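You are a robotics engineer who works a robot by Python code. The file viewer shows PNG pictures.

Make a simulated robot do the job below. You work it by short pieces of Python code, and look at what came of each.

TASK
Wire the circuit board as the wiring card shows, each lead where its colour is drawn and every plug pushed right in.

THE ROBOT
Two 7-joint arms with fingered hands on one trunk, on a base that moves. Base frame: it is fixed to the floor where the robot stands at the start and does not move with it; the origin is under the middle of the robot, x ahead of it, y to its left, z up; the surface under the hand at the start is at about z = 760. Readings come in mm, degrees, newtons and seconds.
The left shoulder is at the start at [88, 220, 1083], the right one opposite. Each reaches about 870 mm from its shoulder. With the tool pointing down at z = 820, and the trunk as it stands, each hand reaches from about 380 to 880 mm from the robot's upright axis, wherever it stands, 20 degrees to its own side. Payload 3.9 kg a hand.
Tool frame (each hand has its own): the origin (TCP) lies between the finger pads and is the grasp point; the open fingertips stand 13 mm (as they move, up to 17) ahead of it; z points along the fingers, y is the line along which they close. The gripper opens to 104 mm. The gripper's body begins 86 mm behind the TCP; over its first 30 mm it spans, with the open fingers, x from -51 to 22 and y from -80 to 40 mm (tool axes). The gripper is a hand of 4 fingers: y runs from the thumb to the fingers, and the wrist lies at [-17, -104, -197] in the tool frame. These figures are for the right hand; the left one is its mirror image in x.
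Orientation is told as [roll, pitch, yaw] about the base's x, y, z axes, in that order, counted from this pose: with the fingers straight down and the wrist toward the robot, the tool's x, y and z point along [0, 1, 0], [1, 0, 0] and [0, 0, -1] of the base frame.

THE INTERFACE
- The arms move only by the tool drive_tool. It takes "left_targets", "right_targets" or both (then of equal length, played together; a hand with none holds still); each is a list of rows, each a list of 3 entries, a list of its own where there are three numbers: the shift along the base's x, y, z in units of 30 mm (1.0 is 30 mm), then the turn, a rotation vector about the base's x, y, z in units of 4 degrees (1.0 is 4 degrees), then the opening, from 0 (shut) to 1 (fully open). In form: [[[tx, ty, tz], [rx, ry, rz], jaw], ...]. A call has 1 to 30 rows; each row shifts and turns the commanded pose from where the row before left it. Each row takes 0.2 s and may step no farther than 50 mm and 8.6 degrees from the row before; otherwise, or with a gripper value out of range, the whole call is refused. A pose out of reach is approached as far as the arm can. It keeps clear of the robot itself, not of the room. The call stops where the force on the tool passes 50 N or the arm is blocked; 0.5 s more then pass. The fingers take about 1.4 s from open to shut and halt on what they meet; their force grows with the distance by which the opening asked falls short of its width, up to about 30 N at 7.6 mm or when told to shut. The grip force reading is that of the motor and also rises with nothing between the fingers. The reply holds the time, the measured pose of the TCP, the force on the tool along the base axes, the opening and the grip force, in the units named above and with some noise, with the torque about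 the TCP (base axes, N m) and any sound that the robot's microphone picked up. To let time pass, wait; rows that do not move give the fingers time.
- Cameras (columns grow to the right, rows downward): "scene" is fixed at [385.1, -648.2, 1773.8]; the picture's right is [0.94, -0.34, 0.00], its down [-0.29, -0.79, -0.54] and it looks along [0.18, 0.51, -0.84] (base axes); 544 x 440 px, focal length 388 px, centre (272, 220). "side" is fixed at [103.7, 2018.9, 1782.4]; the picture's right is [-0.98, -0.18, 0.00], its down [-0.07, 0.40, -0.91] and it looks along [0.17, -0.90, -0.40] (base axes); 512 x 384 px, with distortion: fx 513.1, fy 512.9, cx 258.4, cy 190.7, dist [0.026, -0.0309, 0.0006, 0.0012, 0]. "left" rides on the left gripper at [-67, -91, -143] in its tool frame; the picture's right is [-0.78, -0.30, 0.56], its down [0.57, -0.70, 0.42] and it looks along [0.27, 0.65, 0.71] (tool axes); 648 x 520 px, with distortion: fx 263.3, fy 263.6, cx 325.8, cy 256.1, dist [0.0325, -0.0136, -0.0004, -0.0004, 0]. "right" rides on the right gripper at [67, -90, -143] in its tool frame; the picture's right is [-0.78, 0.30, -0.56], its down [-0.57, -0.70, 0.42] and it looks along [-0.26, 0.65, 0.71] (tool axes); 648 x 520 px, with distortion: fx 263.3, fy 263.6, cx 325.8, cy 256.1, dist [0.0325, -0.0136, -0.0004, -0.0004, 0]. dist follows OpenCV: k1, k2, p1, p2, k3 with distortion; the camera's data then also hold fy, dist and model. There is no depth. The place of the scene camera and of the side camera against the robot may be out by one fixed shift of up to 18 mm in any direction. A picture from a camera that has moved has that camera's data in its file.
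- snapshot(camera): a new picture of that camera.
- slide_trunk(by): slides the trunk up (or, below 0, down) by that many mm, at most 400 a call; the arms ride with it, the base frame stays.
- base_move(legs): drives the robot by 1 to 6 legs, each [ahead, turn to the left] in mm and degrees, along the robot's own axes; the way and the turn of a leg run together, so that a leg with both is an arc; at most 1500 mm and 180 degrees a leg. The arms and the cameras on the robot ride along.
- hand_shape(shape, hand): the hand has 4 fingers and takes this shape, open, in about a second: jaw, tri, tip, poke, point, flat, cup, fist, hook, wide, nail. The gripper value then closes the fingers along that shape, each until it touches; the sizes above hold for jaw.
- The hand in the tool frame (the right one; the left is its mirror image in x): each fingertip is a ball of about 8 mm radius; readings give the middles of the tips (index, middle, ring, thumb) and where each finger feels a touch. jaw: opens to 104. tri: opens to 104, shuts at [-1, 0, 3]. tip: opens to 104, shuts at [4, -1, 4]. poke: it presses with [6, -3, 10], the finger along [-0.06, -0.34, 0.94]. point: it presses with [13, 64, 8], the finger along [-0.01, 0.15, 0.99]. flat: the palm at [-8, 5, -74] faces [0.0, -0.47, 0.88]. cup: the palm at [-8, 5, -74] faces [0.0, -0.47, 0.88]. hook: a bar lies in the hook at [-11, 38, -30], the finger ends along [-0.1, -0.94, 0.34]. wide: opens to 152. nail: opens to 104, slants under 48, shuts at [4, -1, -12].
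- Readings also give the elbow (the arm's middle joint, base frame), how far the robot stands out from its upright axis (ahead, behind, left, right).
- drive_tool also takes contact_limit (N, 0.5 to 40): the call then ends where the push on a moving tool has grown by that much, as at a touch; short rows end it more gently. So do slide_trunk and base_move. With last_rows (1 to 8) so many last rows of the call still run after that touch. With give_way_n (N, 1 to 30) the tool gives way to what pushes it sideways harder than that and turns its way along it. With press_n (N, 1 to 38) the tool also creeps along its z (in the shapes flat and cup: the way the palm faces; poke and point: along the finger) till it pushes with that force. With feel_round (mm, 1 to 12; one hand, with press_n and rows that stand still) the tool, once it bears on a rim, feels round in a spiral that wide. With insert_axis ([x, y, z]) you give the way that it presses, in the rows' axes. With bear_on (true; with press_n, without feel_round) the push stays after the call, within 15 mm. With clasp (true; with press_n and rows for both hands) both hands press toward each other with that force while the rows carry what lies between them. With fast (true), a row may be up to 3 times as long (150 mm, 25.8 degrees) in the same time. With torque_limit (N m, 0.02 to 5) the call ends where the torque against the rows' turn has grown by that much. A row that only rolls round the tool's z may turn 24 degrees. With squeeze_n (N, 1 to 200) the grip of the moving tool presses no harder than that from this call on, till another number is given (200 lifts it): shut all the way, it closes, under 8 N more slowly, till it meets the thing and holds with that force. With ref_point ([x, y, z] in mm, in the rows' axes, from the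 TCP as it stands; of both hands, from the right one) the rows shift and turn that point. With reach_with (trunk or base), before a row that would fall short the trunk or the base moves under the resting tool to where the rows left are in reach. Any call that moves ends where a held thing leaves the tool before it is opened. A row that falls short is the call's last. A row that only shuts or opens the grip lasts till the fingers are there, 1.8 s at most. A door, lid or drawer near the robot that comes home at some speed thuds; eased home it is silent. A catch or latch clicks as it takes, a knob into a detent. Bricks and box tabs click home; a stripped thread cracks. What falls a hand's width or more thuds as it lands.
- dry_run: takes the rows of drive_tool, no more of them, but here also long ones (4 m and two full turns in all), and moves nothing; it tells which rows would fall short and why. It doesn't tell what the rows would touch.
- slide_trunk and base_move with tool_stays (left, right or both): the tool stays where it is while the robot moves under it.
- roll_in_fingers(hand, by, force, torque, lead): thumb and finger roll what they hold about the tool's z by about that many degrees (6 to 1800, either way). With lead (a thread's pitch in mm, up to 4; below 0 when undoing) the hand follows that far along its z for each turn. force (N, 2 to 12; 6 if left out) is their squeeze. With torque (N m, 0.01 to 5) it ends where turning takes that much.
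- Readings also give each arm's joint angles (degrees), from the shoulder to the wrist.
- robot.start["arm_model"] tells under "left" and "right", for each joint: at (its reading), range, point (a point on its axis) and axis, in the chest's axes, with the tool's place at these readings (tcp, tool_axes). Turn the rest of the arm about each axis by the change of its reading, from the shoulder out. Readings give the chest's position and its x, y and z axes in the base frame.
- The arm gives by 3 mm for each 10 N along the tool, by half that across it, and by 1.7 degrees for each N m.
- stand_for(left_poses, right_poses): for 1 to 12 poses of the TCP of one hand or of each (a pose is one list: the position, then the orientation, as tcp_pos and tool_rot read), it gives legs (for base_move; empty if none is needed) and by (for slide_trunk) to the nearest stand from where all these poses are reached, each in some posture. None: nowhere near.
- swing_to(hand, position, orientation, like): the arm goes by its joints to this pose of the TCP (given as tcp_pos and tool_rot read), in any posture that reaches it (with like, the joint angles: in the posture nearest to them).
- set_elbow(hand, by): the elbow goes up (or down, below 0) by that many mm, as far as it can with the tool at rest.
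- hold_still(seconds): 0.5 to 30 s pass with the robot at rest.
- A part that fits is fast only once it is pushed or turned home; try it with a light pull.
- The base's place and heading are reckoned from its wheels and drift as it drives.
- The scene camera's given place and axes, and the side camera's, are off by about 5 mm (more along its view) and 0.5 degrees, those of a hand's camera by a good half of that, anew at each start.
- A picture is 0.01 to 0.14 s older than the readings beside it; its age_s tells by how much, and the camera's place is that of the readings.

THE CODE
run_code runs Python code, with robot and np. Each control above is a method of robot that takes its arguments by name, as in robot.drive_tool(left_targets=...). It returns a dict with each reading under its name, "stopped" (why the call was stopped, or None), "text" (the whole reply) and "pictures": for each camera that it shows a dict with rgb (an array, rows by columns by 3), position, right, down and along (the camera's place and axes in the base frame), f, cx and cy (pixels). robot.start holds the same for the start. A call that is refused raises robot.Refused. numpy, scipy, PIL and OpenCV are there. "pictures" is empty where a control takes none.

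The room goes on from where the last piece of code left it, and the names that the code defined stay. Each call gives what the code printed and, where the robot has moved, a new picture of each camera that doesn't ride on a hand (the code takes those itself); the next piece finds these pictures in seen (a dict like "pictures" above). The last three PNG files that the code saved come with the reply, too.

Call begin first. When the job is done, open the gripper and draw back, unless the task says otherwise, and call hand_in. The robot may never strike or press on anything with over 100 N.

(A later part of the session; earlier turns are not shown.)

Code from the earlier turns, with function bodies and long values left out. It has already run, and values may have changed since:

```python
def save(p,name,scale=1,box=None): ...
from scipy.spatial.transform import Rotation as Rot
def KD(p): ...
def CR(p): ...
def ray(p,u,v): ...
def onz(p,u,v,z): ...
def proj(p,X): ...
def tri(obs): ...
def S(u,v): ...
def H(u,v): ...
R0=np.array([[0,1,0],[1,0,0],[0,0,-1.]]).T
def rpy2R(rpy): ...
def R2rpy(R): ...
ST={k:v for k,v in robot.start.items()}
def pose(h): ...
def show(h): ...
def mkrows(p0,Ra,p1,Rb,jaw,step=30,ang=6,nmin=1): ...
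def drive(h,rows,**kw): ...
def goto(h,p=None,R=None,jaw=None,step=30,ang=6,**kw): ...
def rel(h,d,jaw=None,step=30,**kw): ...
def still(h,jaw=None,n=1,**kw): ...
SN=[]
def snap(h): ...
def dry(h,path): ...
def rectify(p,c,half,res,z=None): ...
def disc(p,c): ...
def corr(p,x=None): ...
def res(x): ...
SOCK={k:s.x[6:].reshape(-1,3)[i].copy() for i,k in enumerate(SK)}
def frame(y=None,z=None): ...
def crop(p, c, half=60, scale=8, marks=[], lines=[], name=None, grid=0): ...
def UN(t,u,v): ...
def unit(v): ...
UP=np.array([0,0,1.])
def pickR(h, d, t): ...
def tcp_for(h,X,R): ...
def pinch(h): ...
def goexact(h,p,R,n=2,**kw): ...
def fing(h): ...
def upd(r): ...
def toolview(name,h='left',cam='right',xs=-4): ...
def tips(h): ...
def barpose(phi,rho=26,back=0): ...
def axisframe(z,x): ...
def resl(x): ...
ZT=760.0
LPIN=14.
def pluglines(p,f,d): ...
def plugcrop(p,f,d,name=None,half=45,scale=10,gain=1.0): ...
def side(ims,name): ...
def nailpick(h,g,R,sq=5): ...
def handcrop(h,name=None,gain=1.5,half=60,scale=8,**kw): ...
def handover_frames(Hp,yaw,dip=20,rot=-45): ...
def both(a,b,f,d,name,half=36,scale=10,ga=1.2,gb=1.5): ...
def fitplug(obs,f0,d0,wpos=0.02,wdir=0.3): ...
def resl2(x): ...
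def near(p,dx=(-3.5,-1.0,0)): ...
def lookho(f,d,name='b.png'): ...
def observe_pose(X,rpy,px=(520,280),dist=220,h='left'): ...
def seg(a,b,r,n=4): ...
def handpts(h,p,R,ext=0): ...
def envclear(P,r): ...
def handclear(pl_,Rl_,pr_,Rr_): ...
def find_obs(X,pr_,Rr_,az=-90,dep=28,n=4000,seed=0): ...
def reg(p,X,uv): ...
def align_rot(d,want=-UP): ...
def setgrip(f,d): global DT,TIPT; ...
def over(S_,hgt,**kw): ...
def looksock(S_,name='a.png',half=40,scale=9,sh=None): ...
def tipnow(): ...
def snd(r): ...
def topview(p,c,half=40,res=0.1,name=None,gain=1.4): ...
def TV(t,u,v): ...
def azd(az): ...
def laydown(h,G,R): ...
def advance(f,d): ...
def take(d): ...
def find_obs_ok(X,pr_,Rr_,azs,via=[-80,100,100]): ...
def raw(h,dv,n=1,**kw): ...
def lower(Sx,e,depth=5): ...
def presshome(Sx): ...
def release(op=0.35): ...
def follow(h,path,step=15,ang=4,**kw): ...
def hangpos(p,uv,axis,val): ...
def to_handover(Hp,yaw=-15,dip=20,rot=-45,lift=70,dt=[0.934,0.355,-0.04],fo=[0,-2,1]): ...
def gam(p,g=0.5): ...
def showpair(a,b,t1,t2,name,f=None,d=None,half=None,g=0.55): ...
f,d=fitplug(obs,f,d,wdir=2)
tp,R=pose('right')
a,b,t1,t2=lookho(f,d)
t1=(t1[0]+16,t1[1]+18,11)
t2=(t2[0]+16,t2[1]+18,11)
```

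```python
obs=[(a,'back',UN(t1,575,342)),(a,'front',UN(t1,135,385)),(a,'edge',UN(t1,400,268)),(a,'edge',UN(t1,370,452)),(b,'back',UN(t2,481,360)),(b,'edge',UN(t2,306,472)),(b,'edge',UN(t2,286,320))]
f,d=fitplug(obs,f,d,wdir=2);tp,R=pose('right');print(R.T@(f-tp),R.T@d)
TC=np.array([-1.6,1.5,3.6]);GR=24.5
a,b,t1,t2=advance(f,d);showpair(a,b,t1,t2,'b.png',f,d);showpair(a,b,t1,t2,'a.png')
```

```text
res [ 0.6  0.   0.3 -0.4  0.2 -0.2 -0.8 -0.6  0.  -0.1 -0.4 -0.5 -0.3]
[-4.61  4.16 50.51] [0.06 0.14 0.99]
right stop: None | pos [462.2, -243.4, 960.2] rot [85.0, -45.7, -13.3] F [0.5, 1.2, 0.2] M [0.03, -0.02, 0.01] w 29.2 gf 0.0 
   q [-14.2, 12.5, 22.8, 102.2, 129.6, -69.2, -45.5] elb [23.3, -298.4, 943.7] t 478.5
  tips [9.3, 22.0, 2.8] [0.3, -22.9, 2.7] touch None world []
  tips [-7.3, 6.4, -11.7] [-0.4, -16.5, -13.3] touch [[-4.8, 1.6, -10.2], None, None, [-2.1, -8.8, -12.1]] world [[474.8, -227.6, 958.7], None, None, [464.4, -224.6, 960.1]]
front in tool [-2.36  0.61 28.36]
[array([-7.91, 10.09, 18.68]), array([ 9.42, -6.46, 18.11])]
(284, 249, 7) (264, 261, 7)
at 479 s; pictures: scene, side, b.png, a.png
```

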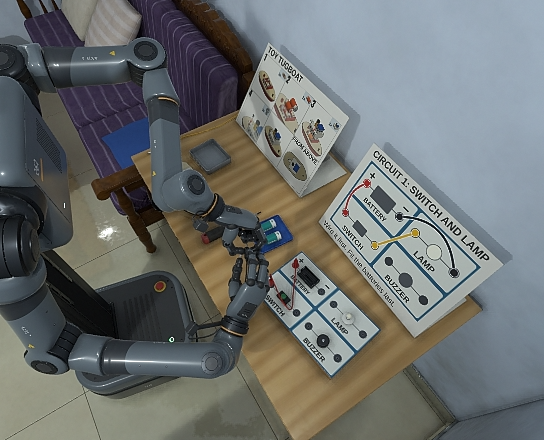

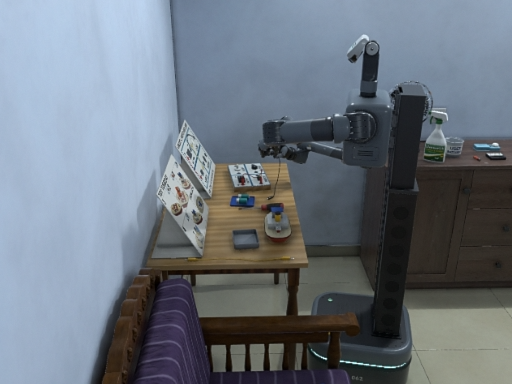

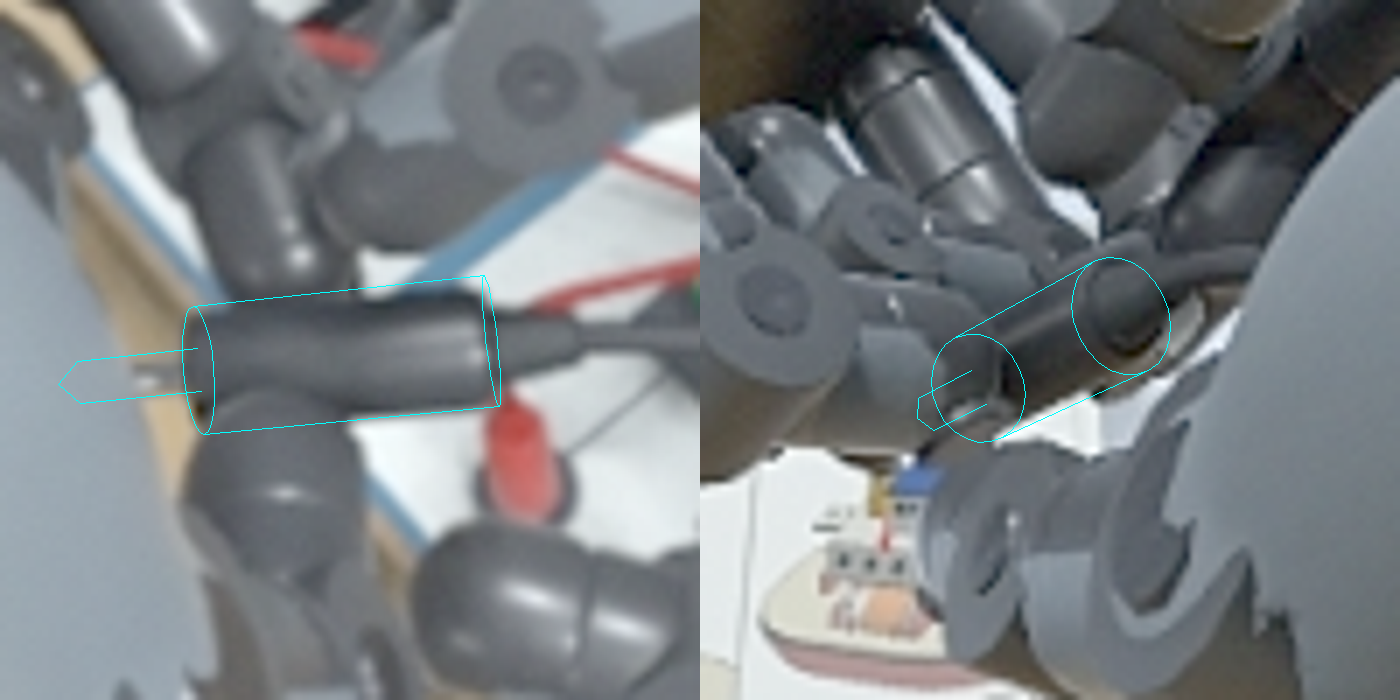

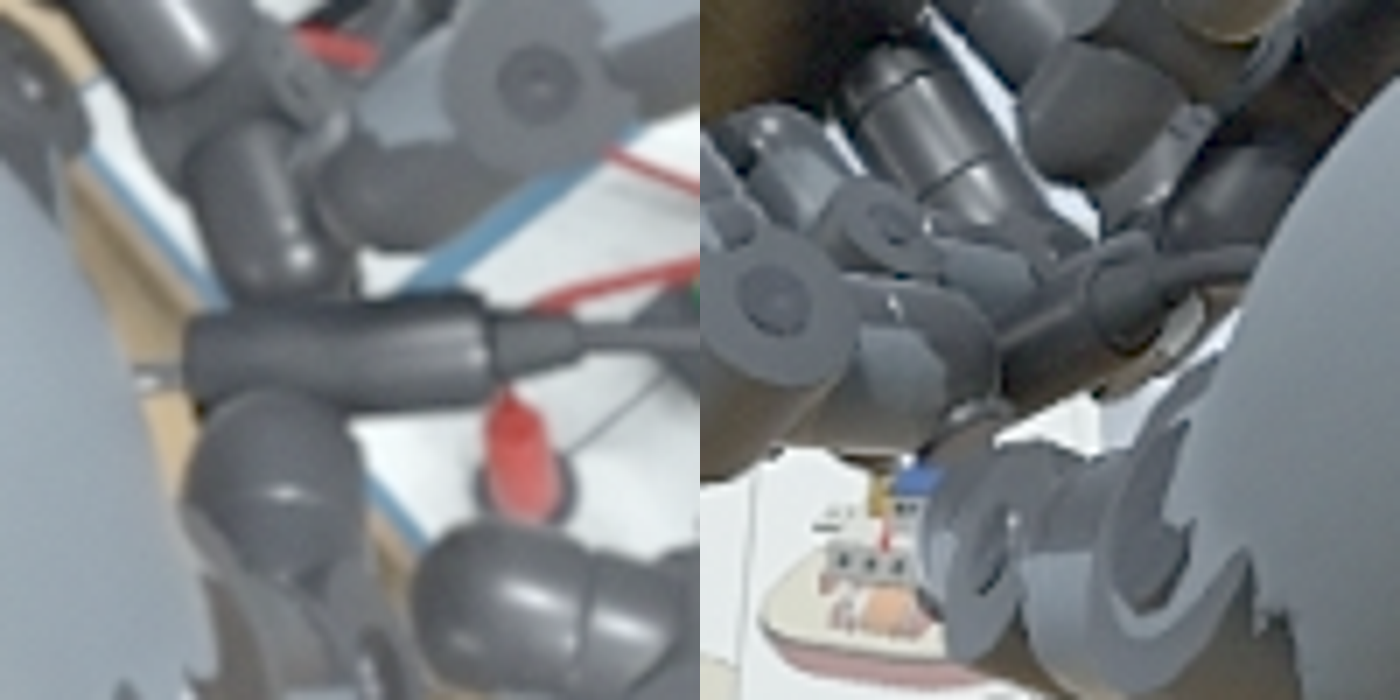

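```python
def take(d):
    for it in range(4):
        still('right',0.0,n=6,squeeze_n=7);T=ST['right_touch'];F_=ST['right_fingertips'];dy=F_[0][1]-F_[1][1];print(it,F_,T,'dy',round(dy,1),ST['right_ft_force']);fing('left')
        if T and T[0] and T[1] and T[3] and abs(dy)<3.0:break
        TL=ST['left_touch']
        if it==3 or not(TL and TL[0] and TL[3]): print('NO good grip');return False
        still('right',0.2,n=2);tp,R=pose('right');raw('right',R@[np.clip(0.35*dy,-2.5,2.5),0,0],2);still('right')
    still('right',0.0,n=2,squeeze_n=9)
    still('left',0.25,n=3);lp,lR=pose('left');print(ST['right_fingertips'],ST['right_touch'])
    goto('left',lp+d*25-lR[:,2]*5,step=8);goto('left',lp+d*60-lR[:,2]*20,step=15)
    still('right',0.0,n=3,squeeze_n=13);show('right');print(ST['right_fingertips'],ST['right_touch']);return True
ok=take(d);a,b,t1,t2=lookho(f,d);showpair(a,b,t1,t2,'b.png',f,d)
```

```text
0 [[7.6, 6.7, 3.8], [-11.1, 9.1, 3.5], [-30.3, -5.6, -60.8], [0.3, -12.2, 2.9]] [[1.9, 3.6, 5.3], [-8.8, 4.1, 6.2], None, [-2.3, -5.0, 3.3]] dy -2.4 [-1.0, -0.4, 1.1]
  tips [-7.3, 6.4, -11.7] [-0.9, -15.8, -13.0] touch [[-7.3, 1.7, -9.6], None, None, [-1.5, -9.5, -11.2]] world [[475.0, -230.0, 958.9], None, None, [463.6, -224.3, 958.8]]
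[[7.2, 6.3, 3.0], [-11.1, 9.2, 2.1], [-29.8, -4.9, -64.7], [-0.2, -11.1, 2.7]] [[2.7, 2.3, 3.8], [-8.5, 3.5, 3.4], None, [-2.6, -5.2, 2.2]]
right stop: None | pos [461.2, -243.5, 959.6] rot [85.0, -45.7, -13.4] F [0.1, 0.1, -0.2] M [0.04, 0.04, 0.02] w 3.4 gf 8.6 
   q [-14.3, 12.6, 22.8, 102.6, 129.6, -68.9, -45.1] elb [20.1, -296.1, 941.8] t 489.1
[[7.0, 6.4, 3.9], [-11.1, 9.2, 2.1], [-29.8, -4.9, -64.7], [0.2, -11.2, 1.5]] [[1.5, 2.8, 4.2], [-8.4, 3.1, 3.4], None, [-1.9, -5.6, 1.3]]
(384, 254, 7) (263, 262, 7)
at 489 s; pictures: scene, side, b.png
```

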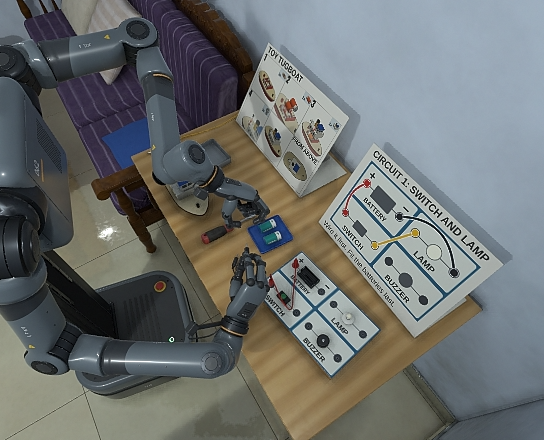

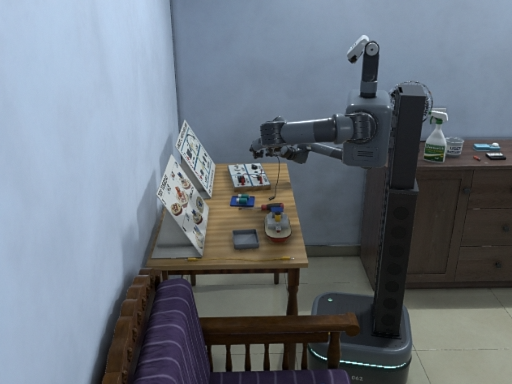

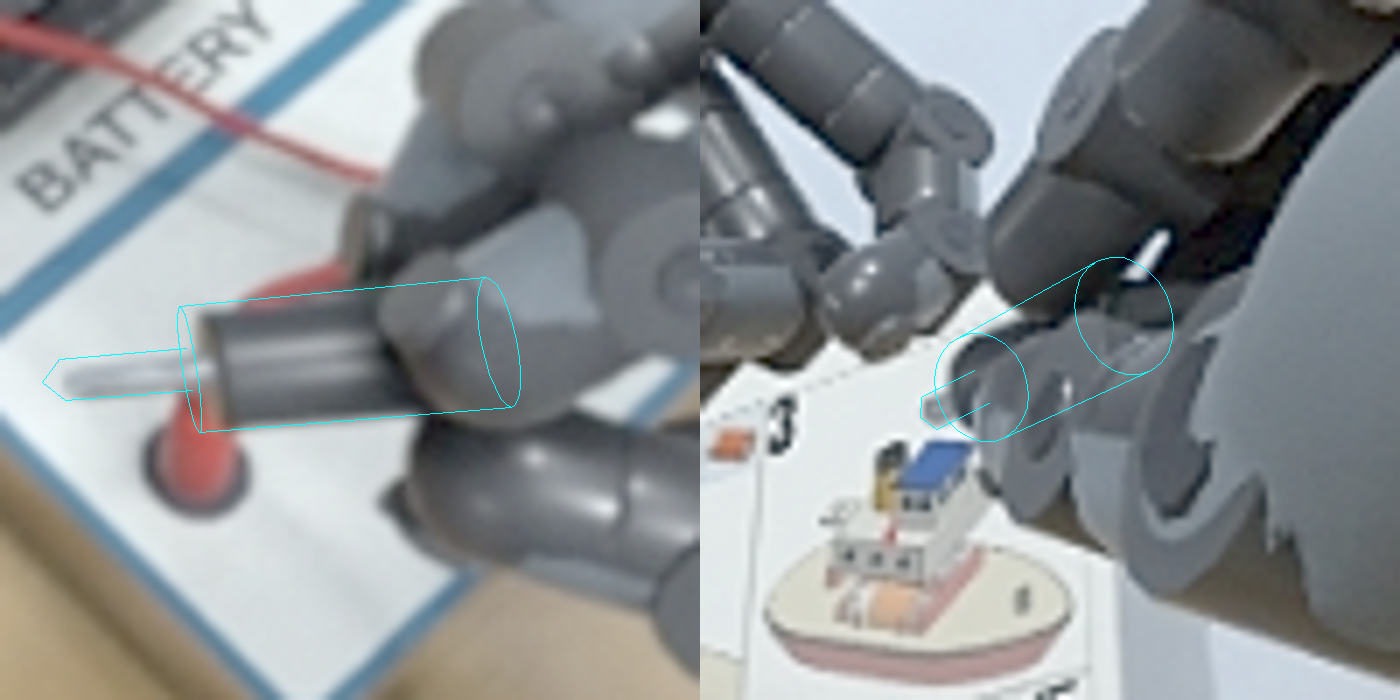

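```python
BOXES=[([470,-540,760],[745,-190,822]),([540,-150,760],[670,-20,795]),([300,30,760],[440,300,880]),([380,-70,760],[600,30,795]),([500,-330,760],[615,-215,872])]
def envclear(P,r):
    cl=[P[:,2]-r-ZT]
    for BL,BR,TL in(([726,-106,762],[812,-512,762],[878,-72,1018]),([623,412,762],[716,0,762],[768,445,1024])):
        BL,BR,TL=map(np.array,(BL,BR,TL));u=BR-BL;v=TL-BL;v=v-unit(u)*(v@unit(u))
        s_=np.clip((P-BL)@u/(u@u),0,1);t_=np.clip((P-BL)@v/(v@v),0,1)
        cl.append(np.linalg.norm(P-(BL+s_[:,None]*u+t_[:,None]*v),axis=1)-r)
    for lo,hi in BOXES: cl.append(np.linalg.norm(P-np.clip(P,lo,hi),axis=1)-r)
    return np.array([c.min() for c in cl])
def reach_ok(tp,R):
    w=tp+R@[17,-104,-197];return np.linalg.norm(w-[88,220,1233])<655
def find_obs(X,pr_,Rr_,az=-90,dep=28,n=6000,seed=0,dmax=400):
    rg=np.random.default_rng(seed);p=[q for q in SN if q['cam']=='left'][-1];c=corr(p);o_t=p['R'].T@(c['position']-p['tcp']);out=[];CT=CR(c).T@p['R']
    want=np.array([np.cos(np.radians(dep))*np.cos(np.radians(az)),np.cos(np.radians(dep))*np.sin(np.radians(az)),-np.sin(np.radians(dep))])
    rp=rg.uniform([-70,-50,-70],[5,20,10],(n,3));RR=Rot.from_euler('xyz',rp,degrees=True).as_matrix()@R0
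    for rpy,R in zip(rp,RR):
        dist=rg.uniform(170,dmax);v=unit(want+rg.normal(0,0.12,3))
        cam=X-v*dist;tp=cam-R@o_t;vc=CT@(R.T@v)
        if vc[2]<0.3:continue
        u_,v_=325.8+263*vc[0]/vc[2],256+263*vc[1]/vc[2]
        if not(410<u_<580 and 100<v_<450) or not reach_ok(tp,R):continue
        e=envclear(*handpts('left',tp,R)).min()
        if e<25:continue
        hc=min(handclear(tp,R,pr_+[0,0,dz],Rr_) for dz in(-15,40))
        if hc<30:continue
        out.append((round(dist+300*np.linalg.norm(v-want)+0.5*np.linalg.norm(rpy-[-35,-10,-25])),rpy,tp,round(dist),(int(u_),int(v_)),round(e),round(hc),v))
    out.sort(key=lambda x:x[0]);return out[:4]
print(np.linalg.norm(np.array([697.0,-178.3,855.7])+rpy2R([-11.9,-44.2,-40.9])@[17,-104,-197]-[88,220,1233]))
Sx=SOCK['bat-'];TIPT=np.array([-3,-1,40.]);DT=unit([0,0,1]);Ri=rpy2R([0,0,40])
for az in(-75,-60,-45):
    for o in find_obs(Sx+[0,0,12],Sx-Ri@TIPT,Ri,az=az,dep=32)[:2]:print(az,o)
```

```text
622.4826229021937
-75 (294, array([-36.04, -42.44, -15.03]), array([ 730.4 , -239.14,  895.99]), 227, (568, 443), 39, 51, array([ 0.29, -0.71, -0.64]))
-75 (296, array([-29.07, -28.83, -29.41]), array([ 711.88, -197.26,  863.69]), 273, (514, 311), 28, 82, array([ 0.21, -0.8 , -0.57]))
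-60 (261, array([ -4.42, -44.29, -39.03]), array([ 717.2 , -234.96,  888.44]), 219, (570, 322), 33, 48, array([ 0.4 , -0.71, -0.58]))
-60 (262, array([ -9.24, -46.74, -36.46]), array([ 704.81, -225.16,  893.16]), 235, (554, 332), 35, 47, array([ 0.42, -0.73, -0.54]))
-45 (279, array([  2.73, -31.41, -17.16]), array([ 662.67, -167.08,  868.58]), 239, (577, 221), 38, 78, array([ 0.6 , -0.56, -0.58]))
-45 (298, array([-10.  , -29.86,  -3.41]), array([ 631.81, -160.41,  850.89]), 252, (556, 237), 26, 95, array([ 0.66, -0.53, -0.54]))
at 489 s; pictures: none, as the robot has not moved
```

```python
def reach_ok(tp,R):
    w=tp+R@[17,-104,-197];return np.linalg.norm(w-[88,220,1233])<618
def find_obs_ok(X,pr_,Rr_,azs,via=[-80,100,100],dep=32):
    for az in azs:
        for o in find_obs(X,pr_,Rr_,az=az,dep=dep):
            OP=(o[2],rpy2R(o[1]))
            tx=dry('left',[(OP[0]+via,OP[1]),OP])['text'].split('\n')[0]
            if tx.startswith('every'): print(o);return OP
    print('none')
OP=find_obs_ok(Sx+[0,0,12],Sx-Ri@TIPT,Ri,(-62,-50))
goto('left',OP[0]+[-80,100,100],OP[1]);show('left')
follow('right',[([490,-340,950],Ri),(Sx+[-20,-25,125],Ri)],step=20,ang=6);print(ST['right_fingertips'],ST['right_touch'])
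goexact('right',Sx+[0,0,10]-Ri@TIPT,Ri,step=15);show('right')
goto('left',*OP,step=15,contact_limit=5);still('left');show('left');print(ST['right_fingertips'],ST['right_touch'])
a,b,t1,t2,f,d=looksock(Sx,half=35,scale=10);showpair(a,b,t1,t2,'a.png',g=0.65);save(a,'b.png',2)
```

```text
(283, array([ -4.55, -35.09, -39.45]), array([ 707.41, -202.68,  873.56]), 248, (541, 265), 31, 65, array([ 0.36, -0.74, -0.56]))
left stop: None | pos [625.5, -101.0, 972.5] rot [-4.1, -34.7, -39.6] F [-0.1, 0.7, 0.9] M [0.0, -0.01, 0.01] w 27.3 gf 0.1 
   q [69.0, 43.4, -90.8, 92.0, -25.9, -21.8, 115.6] elb [341.3, 345.0, 1168.3] t 491.9
[[7.0, 4.3, 4.0], [-11.0, 8.5, 4.1], [-29.8, -4.9, -64.7], [-0.1, -10.0, 3.6]] [[2.6, 2.4, 4.1], [-8.0, 4.0, 4.2], None, [-3.3, -5.0, 3.0]]
right stop: None | pos [635.1, -322.0, 841.4] rot [-0.4, 0.1, 40.0] F [-0.2, -0.5, 0.4] M [0.0, -0.01, 0.0] w 0.1 gf 9.3 
   q [24.9, 46.5, -20.3, 82.9, 67.4, -60.2, -28.2] elb [212.3, -413.8, 1053.6] t 499.2
left stop: None | pos [709.9, -204.2, 873.4] rot [-4.3, -35.4, -39.6] F [-0.7, -0.3, -0.9] M [-0.01, -0.02, 0.0] w 27.3 gf 0.1 
   q [50.1, -8.8, -36.5, 28.1, -51.4, 6.2, 80.4] elb [294.8, 127.3, 1047.9] t 506.5
[[7.0, 4.3, 4.0], [-11.0, 8.5, 4.1], [-29.8, -4.9, -64.7], [-0.1, -10.0, 3.6]] [[1.7, 1.0, 4.2], [-8.0, 3.9, 3.2], None, [-3.0, -4.8, 2.9]]
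[(512, 233, 10), (262, 288, 10)] tip-sock [ 1.21 -0.23 10.59]
at 507 s; pictures: scene, side, a.png, b.png
```

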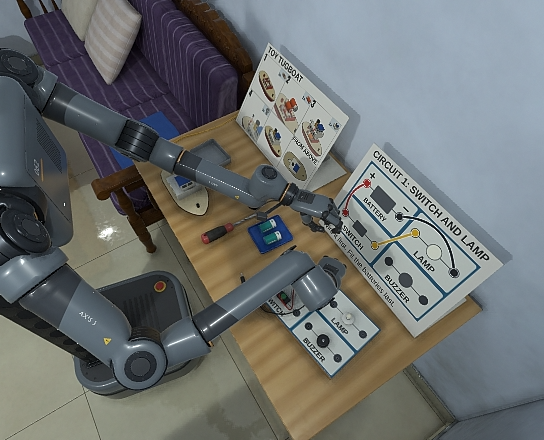

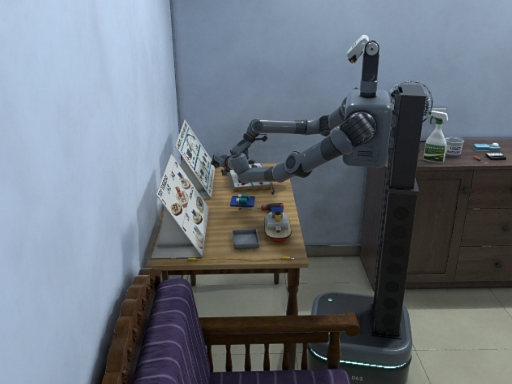

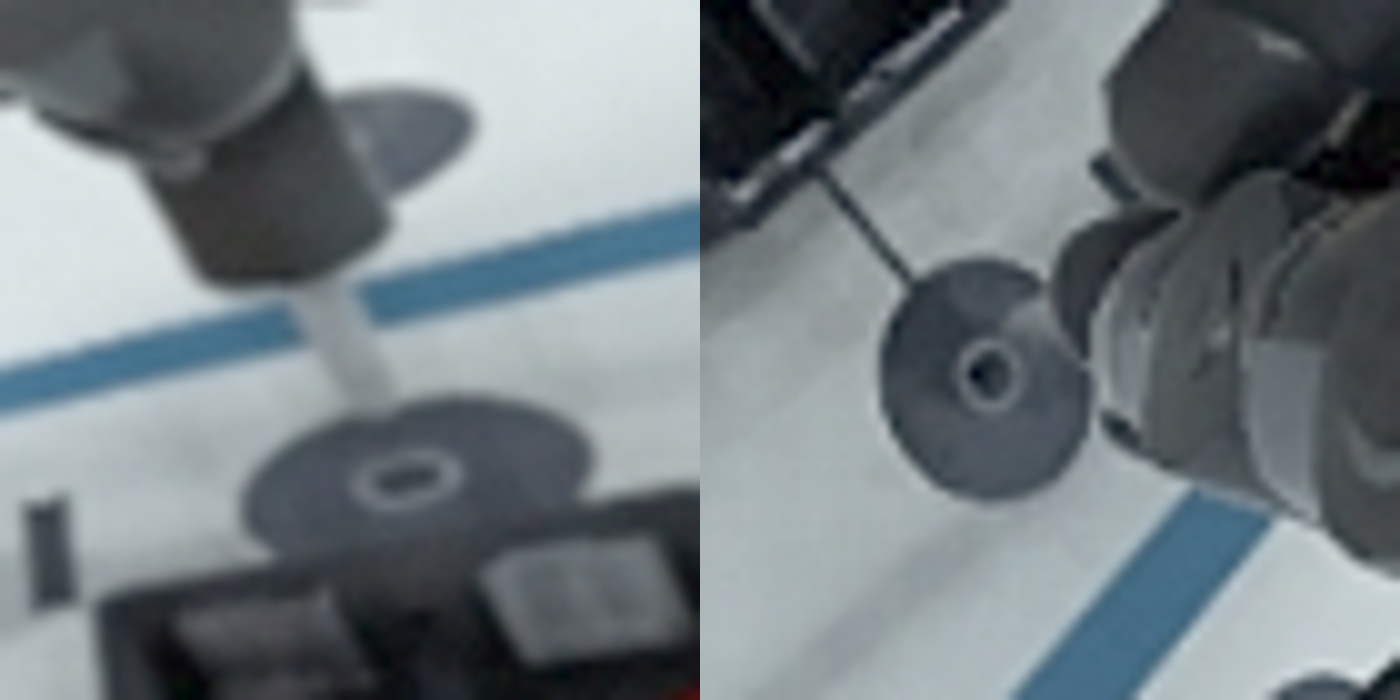

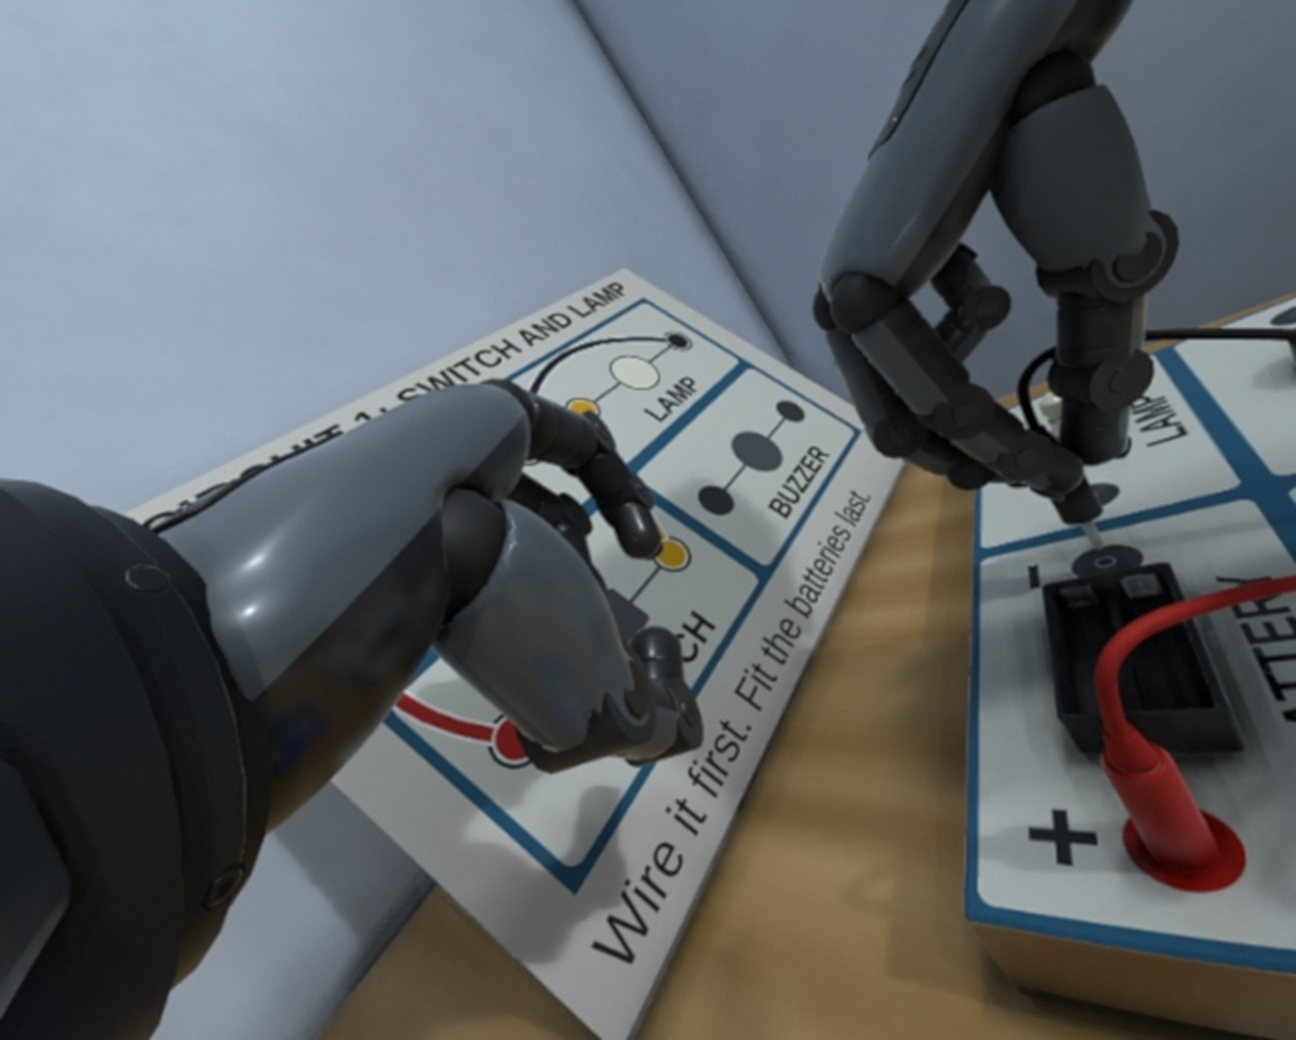

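```python
a2=reg(a,Sx,UN(t1,405,480));b2=reg(b,Sx,UN(t2,290,374));SH=(a2['position']-a['position'],b2['position']-b['position'])
obs=[(a2,'edge',UN(t1,195,272)),(a2,'edge',UN(t1,142,175)),(a2,'edge',UN(t1,392,215)),(a2,'edge',UN(t1,305,60)),(a2,'front',UN(t1,296,243)),(a2,'tip',UN(t1,386,422)),(b2,'front',UN(t2,415,288)),(b2,'tip',UN(t2,303,329)),(b2,'edge',UN(t2,395,220))]
f,d=fitplug(obs,f,d,wdir=5);e=f+LPIN*d-Sx;print('tip-sock',e,d);setgrip(f,d);print(TIPT,DT)
def rawmove(e,d,hgt):
    # turn about the pin's tip and shift, from the commanded pose
    tp,R=pose('right');Q=align_rot(d);rv=Rot.from_matrix(Q).as_rotvec(degrees=True)
    dv=np.array([0,0,hgt])-e+(R@TIPT-Q@R@TIPT);n=int(max(2,np.ceil(np.linalg.norm(dv)/4),np.ceil(np.linalg.norm(rv)/2)))
    drive('right',[[list(map(float,dv/n/30)),list(map(float,rv/n/4)),0.0]]*n);still('right')
rawmove(e,d,3)
a,b,t1,t2,f,d=looksock(Sx,sh=SH,half=35,scale=10);showpair(a,b,t1,t2,'b.png',g=0.65)
```

```text
shift [-0.81 -0.17 -0.27]
shift [-0.92 -0.74 -0.57]
res [-0.4 -0.5 -0.4 -0.4 -0.3  0.  -0.2  0.5  0.1  0.1  0.3 -0.5  0.2 -0.1  0.2 -0.  -0.2]
tip-sock [-2.1   2.76  8.21] [-0.08  0.1  -0.99]
[ 1.43 -1.61 42.35] [0.13 0.   0.99]
[(511, 233, 10), (263, 284, 10)] tip-sock [-0.33  0.34  2.29]
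at 508 s; pictures: scene, side, a.png, b.png
```

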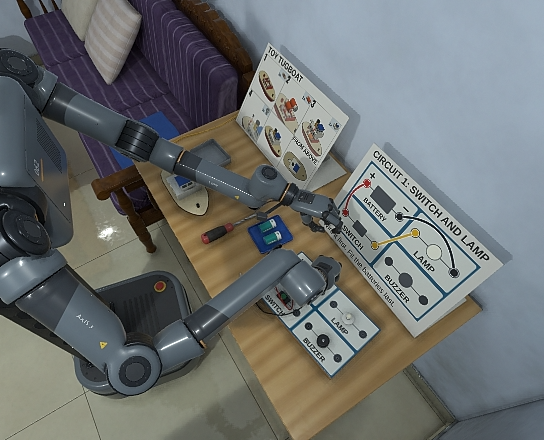

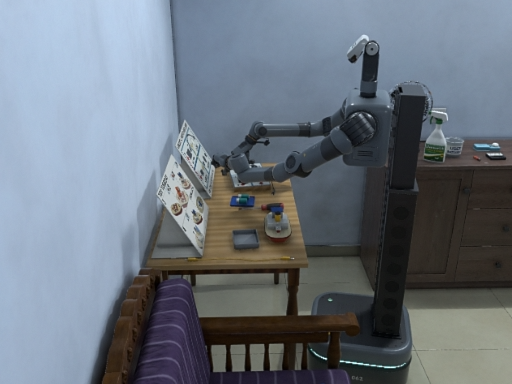

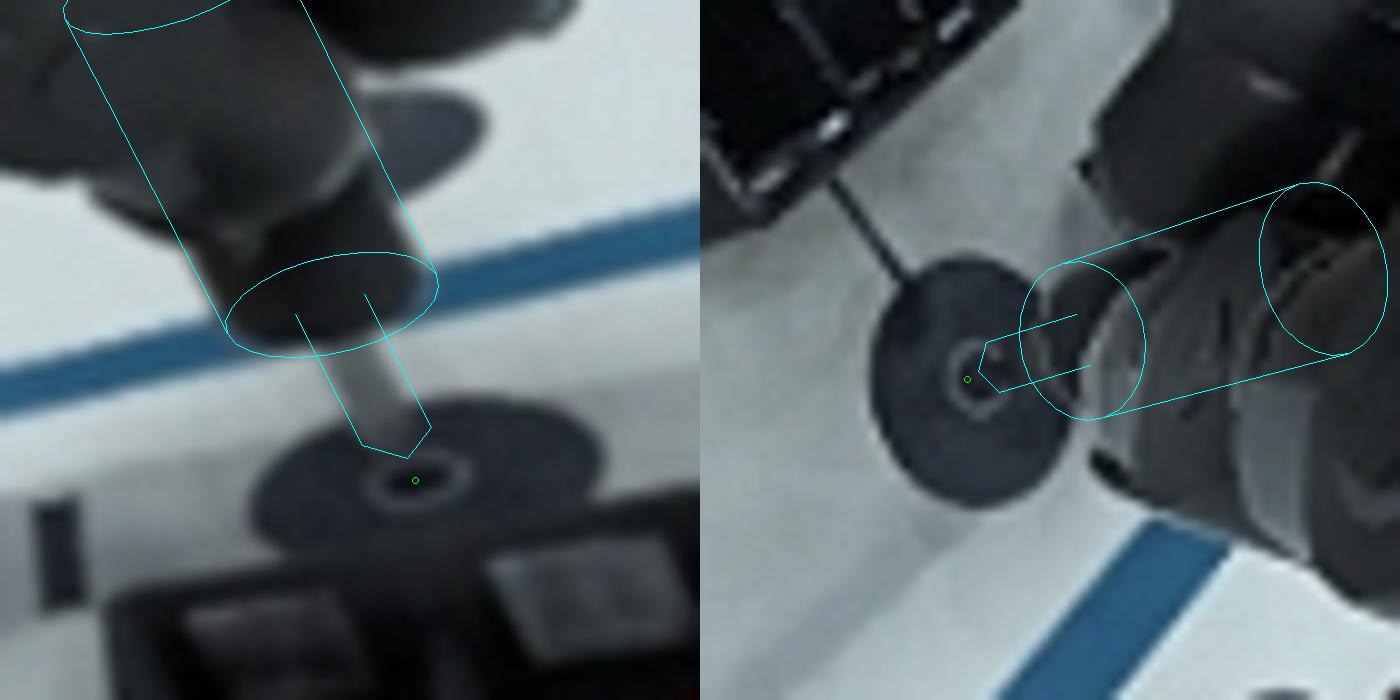

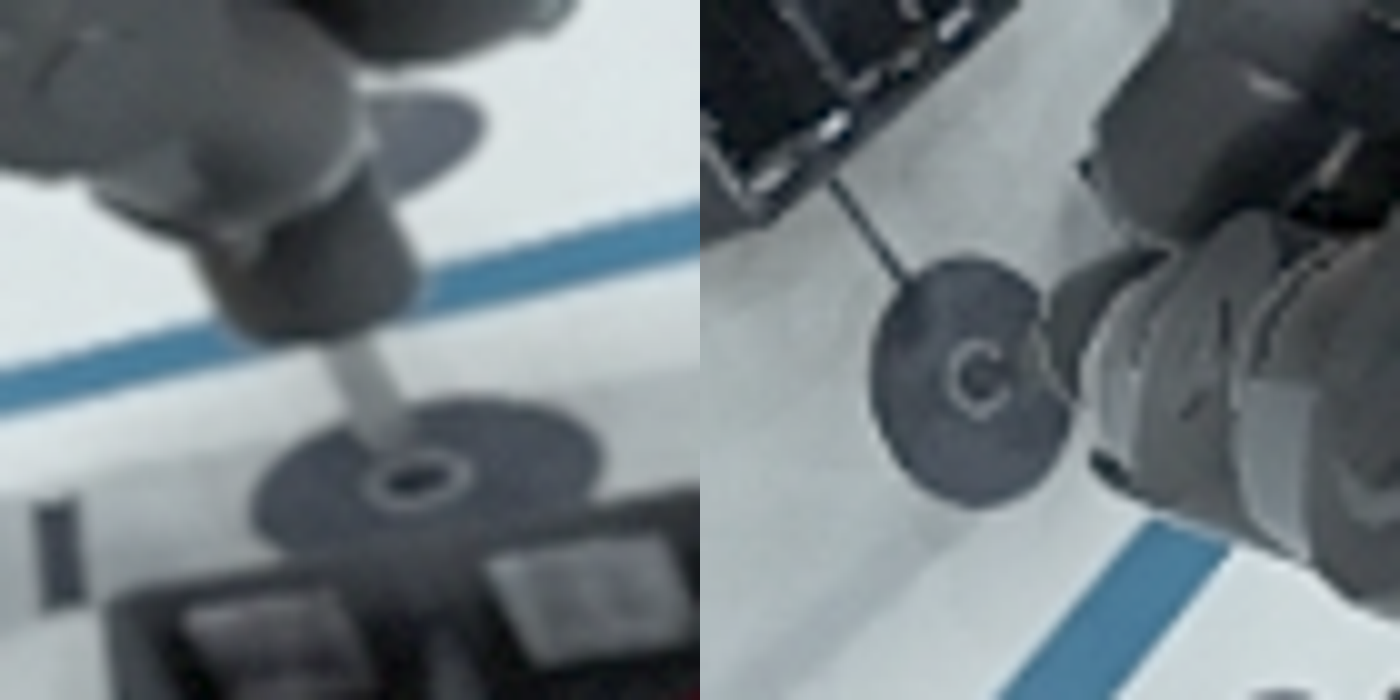

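```python
r=raw('right',[0,0,-7.5],8,contact_limit=4);print(tipnow()-Sx,ST['right_ft_force'],snd(r));print(ST['right_fingertips'],ST['right_touch'])
if not r['stopped']: h_=presshome(Sx)
a,b,t1,t2,f,d=looksock(Sx,sh=SH,half=35,scale=10);showpair(a,b,t1,t2,'a.png',g=0.65)
```

```text
[-1.13  0.34 -4.11] [-0.1, -0.4, 1.8] []
[[7.0, 4.3, 4.0], [-11.0, 8.5, 4.1], [-29.8, -4.9, -64.7], [-0.1, -10.0, 3.6]] [[1.5, 1.3, 4.2], [-8.4, 4.0, 3.7], None, [-3.1, -5.1, 2.6]]
7 [-1.17  1.69 -9.21] [0.7, 0.5, 6.4] [[3.0, 0.7, 8.1], [-9.0, 4.8, 4.0], None, [-1.3, -4.5, 3.2]] 18.3 []
13 [ -0.77   1.15 -10.68] [-1.7, 1.6, 12.5] [[2.4, 0.8, 7.5], [-8.7, 5.1, 4.0], None, [-2.4, -3.9, 2.6]] 25.1 []
16 [  0.34   0.65 -12.38] [-1.8, -0.9, 15.6] [[3.4, 1.3, 8.0], [-9.0, 5.0, 4.2], None, [-0.9, -3.9, 2.6]] 25.4 []
[(510, 233, 10), (277, 280, 10)] tip-sock [  0.34   0.65 -12.38]
at 516 s; pictures: scene, side, a.png
```

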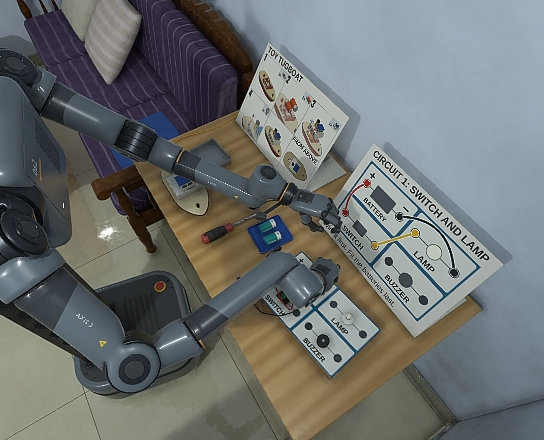

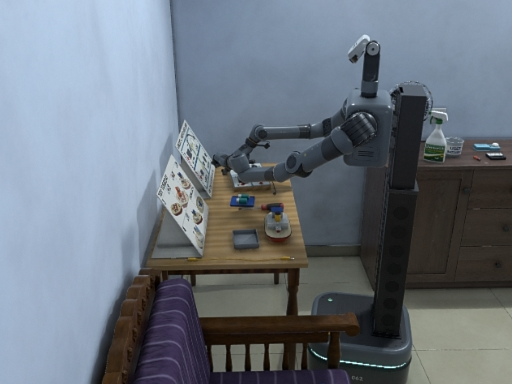

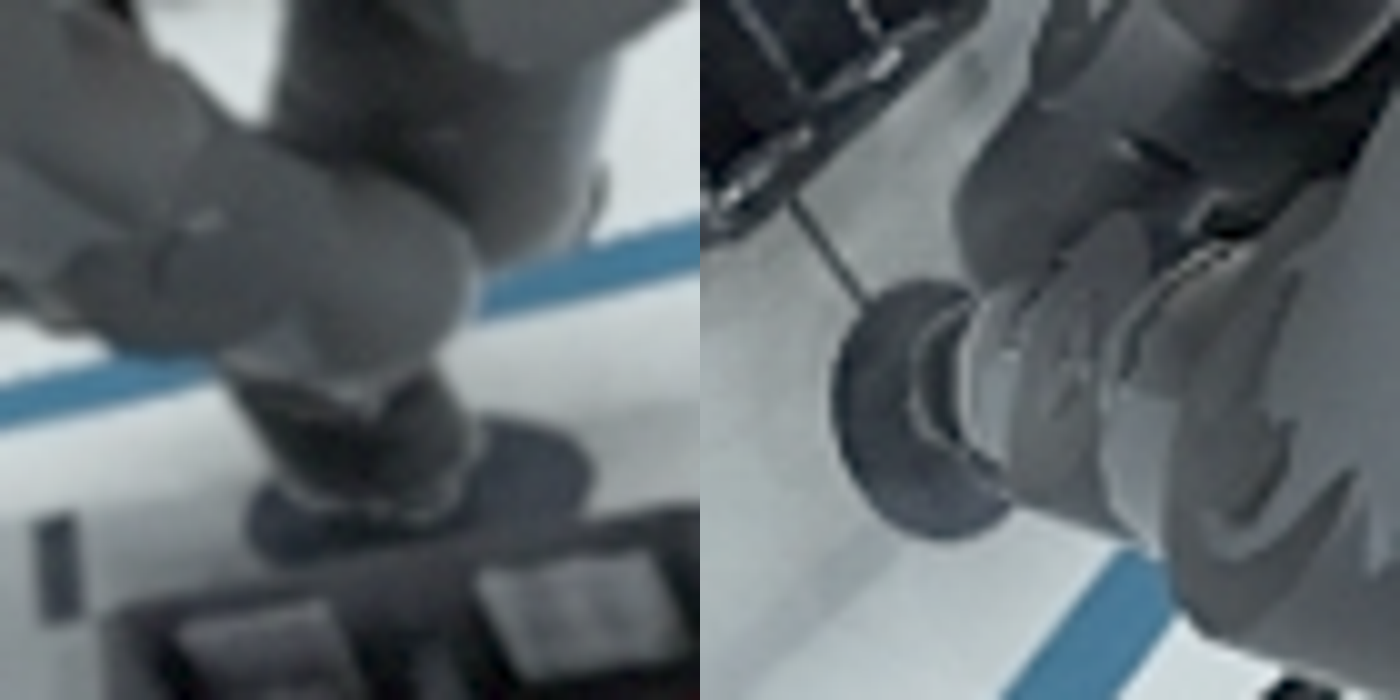

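```python
still('right',0.25,n=3);tp,R=pose('right');print(tp,R2rpy(R),ST['right_ft_force'])
C=tp+R@[-3.3,-0.5,3.6];print('grip centre',C-Sx)
Ru=rpy2R([0,0,40]);Q=Ru@R.T;rv=Rot.from_matrix(Q).as_rotvec(degrees=True)
dv=(np.r_[(C[:2]+Sx[:2])/2,Sx[2]+24.5]-Ru@TC)-tp;print(dv,rv)
drive('right',[[list(map(float,dv/4/30)),list(map(float,rv/4/4)),0.25]]*4);still('right');show('right');print(ST['right_touch'])
a=corr(snap('left'));b=corr(snap('right'));t1=(510,228,10);t2=(277,272,10);a['position']=a['position']+SH[0];showpair(a,b,t1,t2,'a.png',Sx+[0,0,3],-UP,g=0.65)
```

```text
[ 633.5 -319.2  822.3] [-8.  -0.3 40.1] [-0.2, 0.9, 0.2]
grip centre [ 0.18  2.58 28.36]
[-0.21 -4.22 -3.36] [ 5.93  5.38 -0.08]
right stop: None | pos [632.0, -324.6, 808.7] rot [0.4, 0.1, 39.6] F [0.4, -2.4, 0.0] M [-0.05, 0.0, -0.04] w 26.9 gf 0.0 
   q [24.8, 44.5, -21.4, 78.4, 68.1, -57.7, -31.2] elb [215.2, -408.5, 1039.9] t 520.4
[[14.5, 24.1, 5.1], None, None, None]
at 520 s; pictures: scene, side, a.png
```

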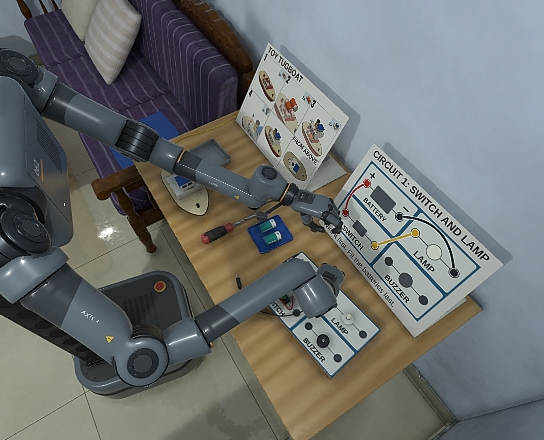

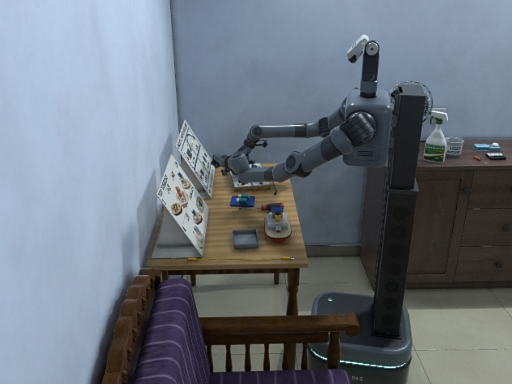

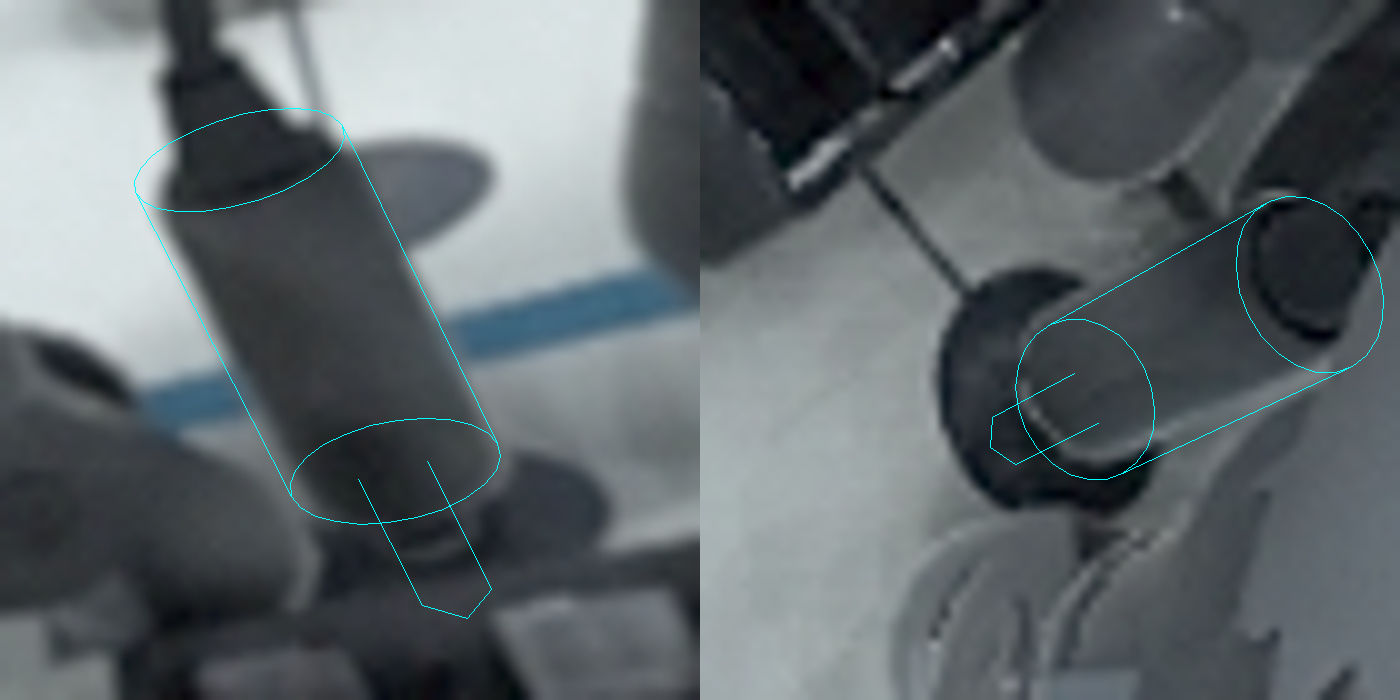

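```python
raw('right',[0,0,10],4);still('right');show('right');print(ST['right_touch'])
b=corr(snap('right'));a=corr(snap('left'));a['position']=a['position']+SH[0];t1=(510,228,10);t2=(270,278,10)
showpair(a,b,t1,t2,'a.png',Sx+[0,0,4],-UP,g=0.65);tp,R=pose('right');print(R.T@(Sx+[0,0,24]-tp))
```

```text
right stop: None | pos [631.8, -324.2, 818.7] rot [0.4, 0.1, 39.7] F [-0.1, -0.4, 0.6] M [0.01, 0.0, -0.01] w 28.3 gf 0.0 
   q [24.8, 45.2, -21.0, 79.8, 68.1, -58.6, -30.3] elb [213.3, -409.3, 1044.0] t 525.2
None
[-2.9   2.26  3.84]
at 525 s; pictures: scene, side, a.png
```

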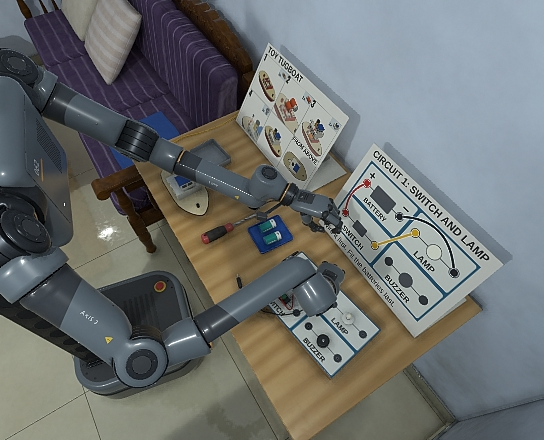

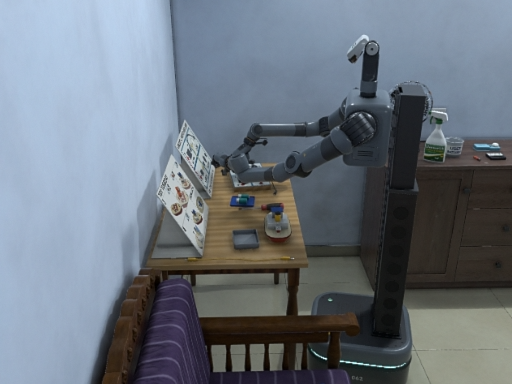

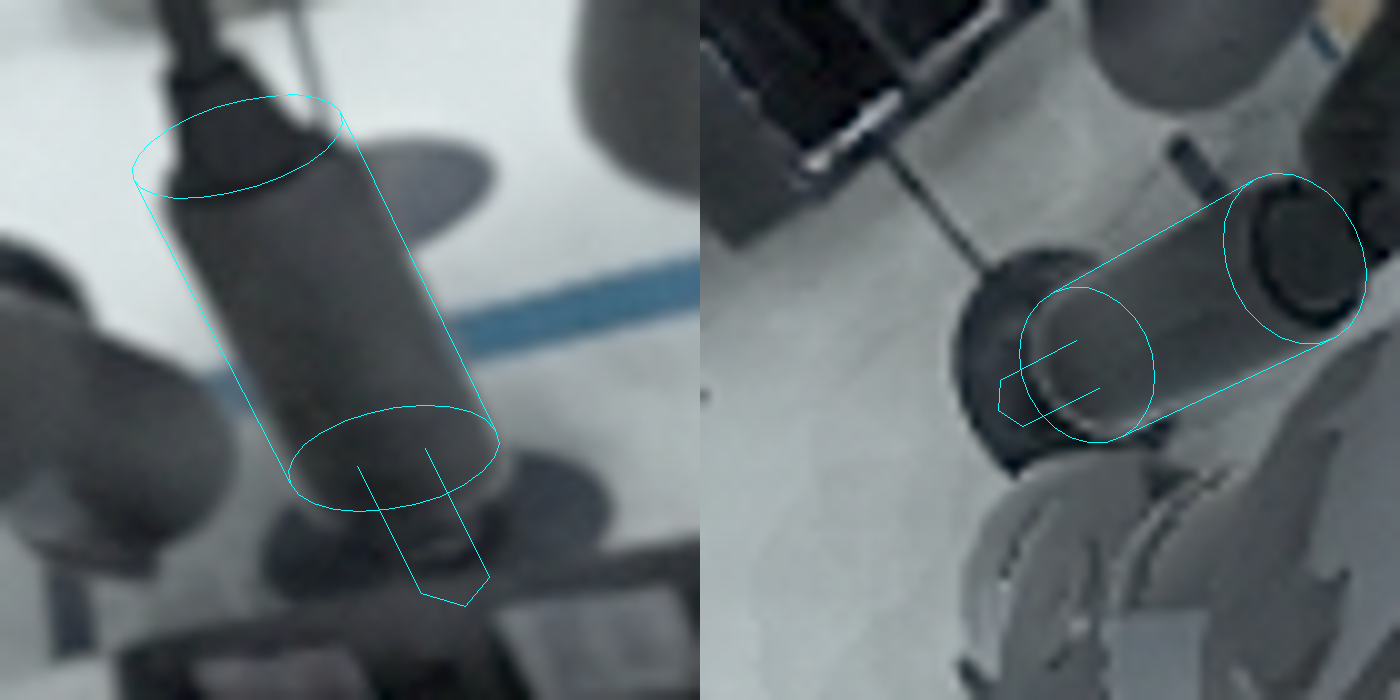

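```python
def regrip():
    for it in range(4):
        still('right',0.0,n=6,squeeze_n=7);T=ST['right_touch'];F_=ST['right_fingertips'];dy=F_[0][1]-F_[1][1];print(it,F_,T,'dy',round(dy,1),ST['right_ft_force'])
        if T and T[0] and T[1] and T[3] and abs(dy)<2.0:return True
        still('right',0.2,n=2);tp,R=pose('right');raw('right',R@[np.clip(0.35*dy,-2.5,2.5),0,0],2);still('right')
    return False
raw('right',R@[-1.6,1.3,0],2);still('right')
if regrip():
    TIPT=np.array([-1.7,0,3.6+20.5+14]);DT=np.array([0,0,1.]);h_=presshome(Sx)
a,b,t1,t2,f,d=looksock(Sx,sh=SH,half=35,scale=10);showpair(a,b,t1,t2,'a.png',g=0.65)
```

```text
0 [[7.6, 6.3, 4.8], [-11.3, 8.1, 3.7], [-29.8, -5.9, -62.2], [0.2, -11.6, 2.8]] [[3.1, 4.0, 5.1], [-7.2, 4.1, 3.5], None, [-1.4, -6.0, 3.6]] dy -1.8 [0.6, 2.5, 0.5]
7 [  0.58  -0.98 -12.74] [1.1, 2.3, 5.6] [[3.2, 2.3, 4.0], [-6.9, 3.9, 3.9], None, [-0.9, -4.6, 1.7]] 17.9 []
13 [  0.72  -0.56 -17.14] [-1.7, 0.9, 12.9] [[3.0, 3.5, 3.6], [-6.9, 3.5, 6.3], None, [-0.6, -4.8, 1.7]] 25.1 ['heard: snap']
[(509, 231, 10), (282, 275, 10)] tip-sock [  0.72  -0.56 -17.14]
at 535 s; pictures: scene, side, a.png
```

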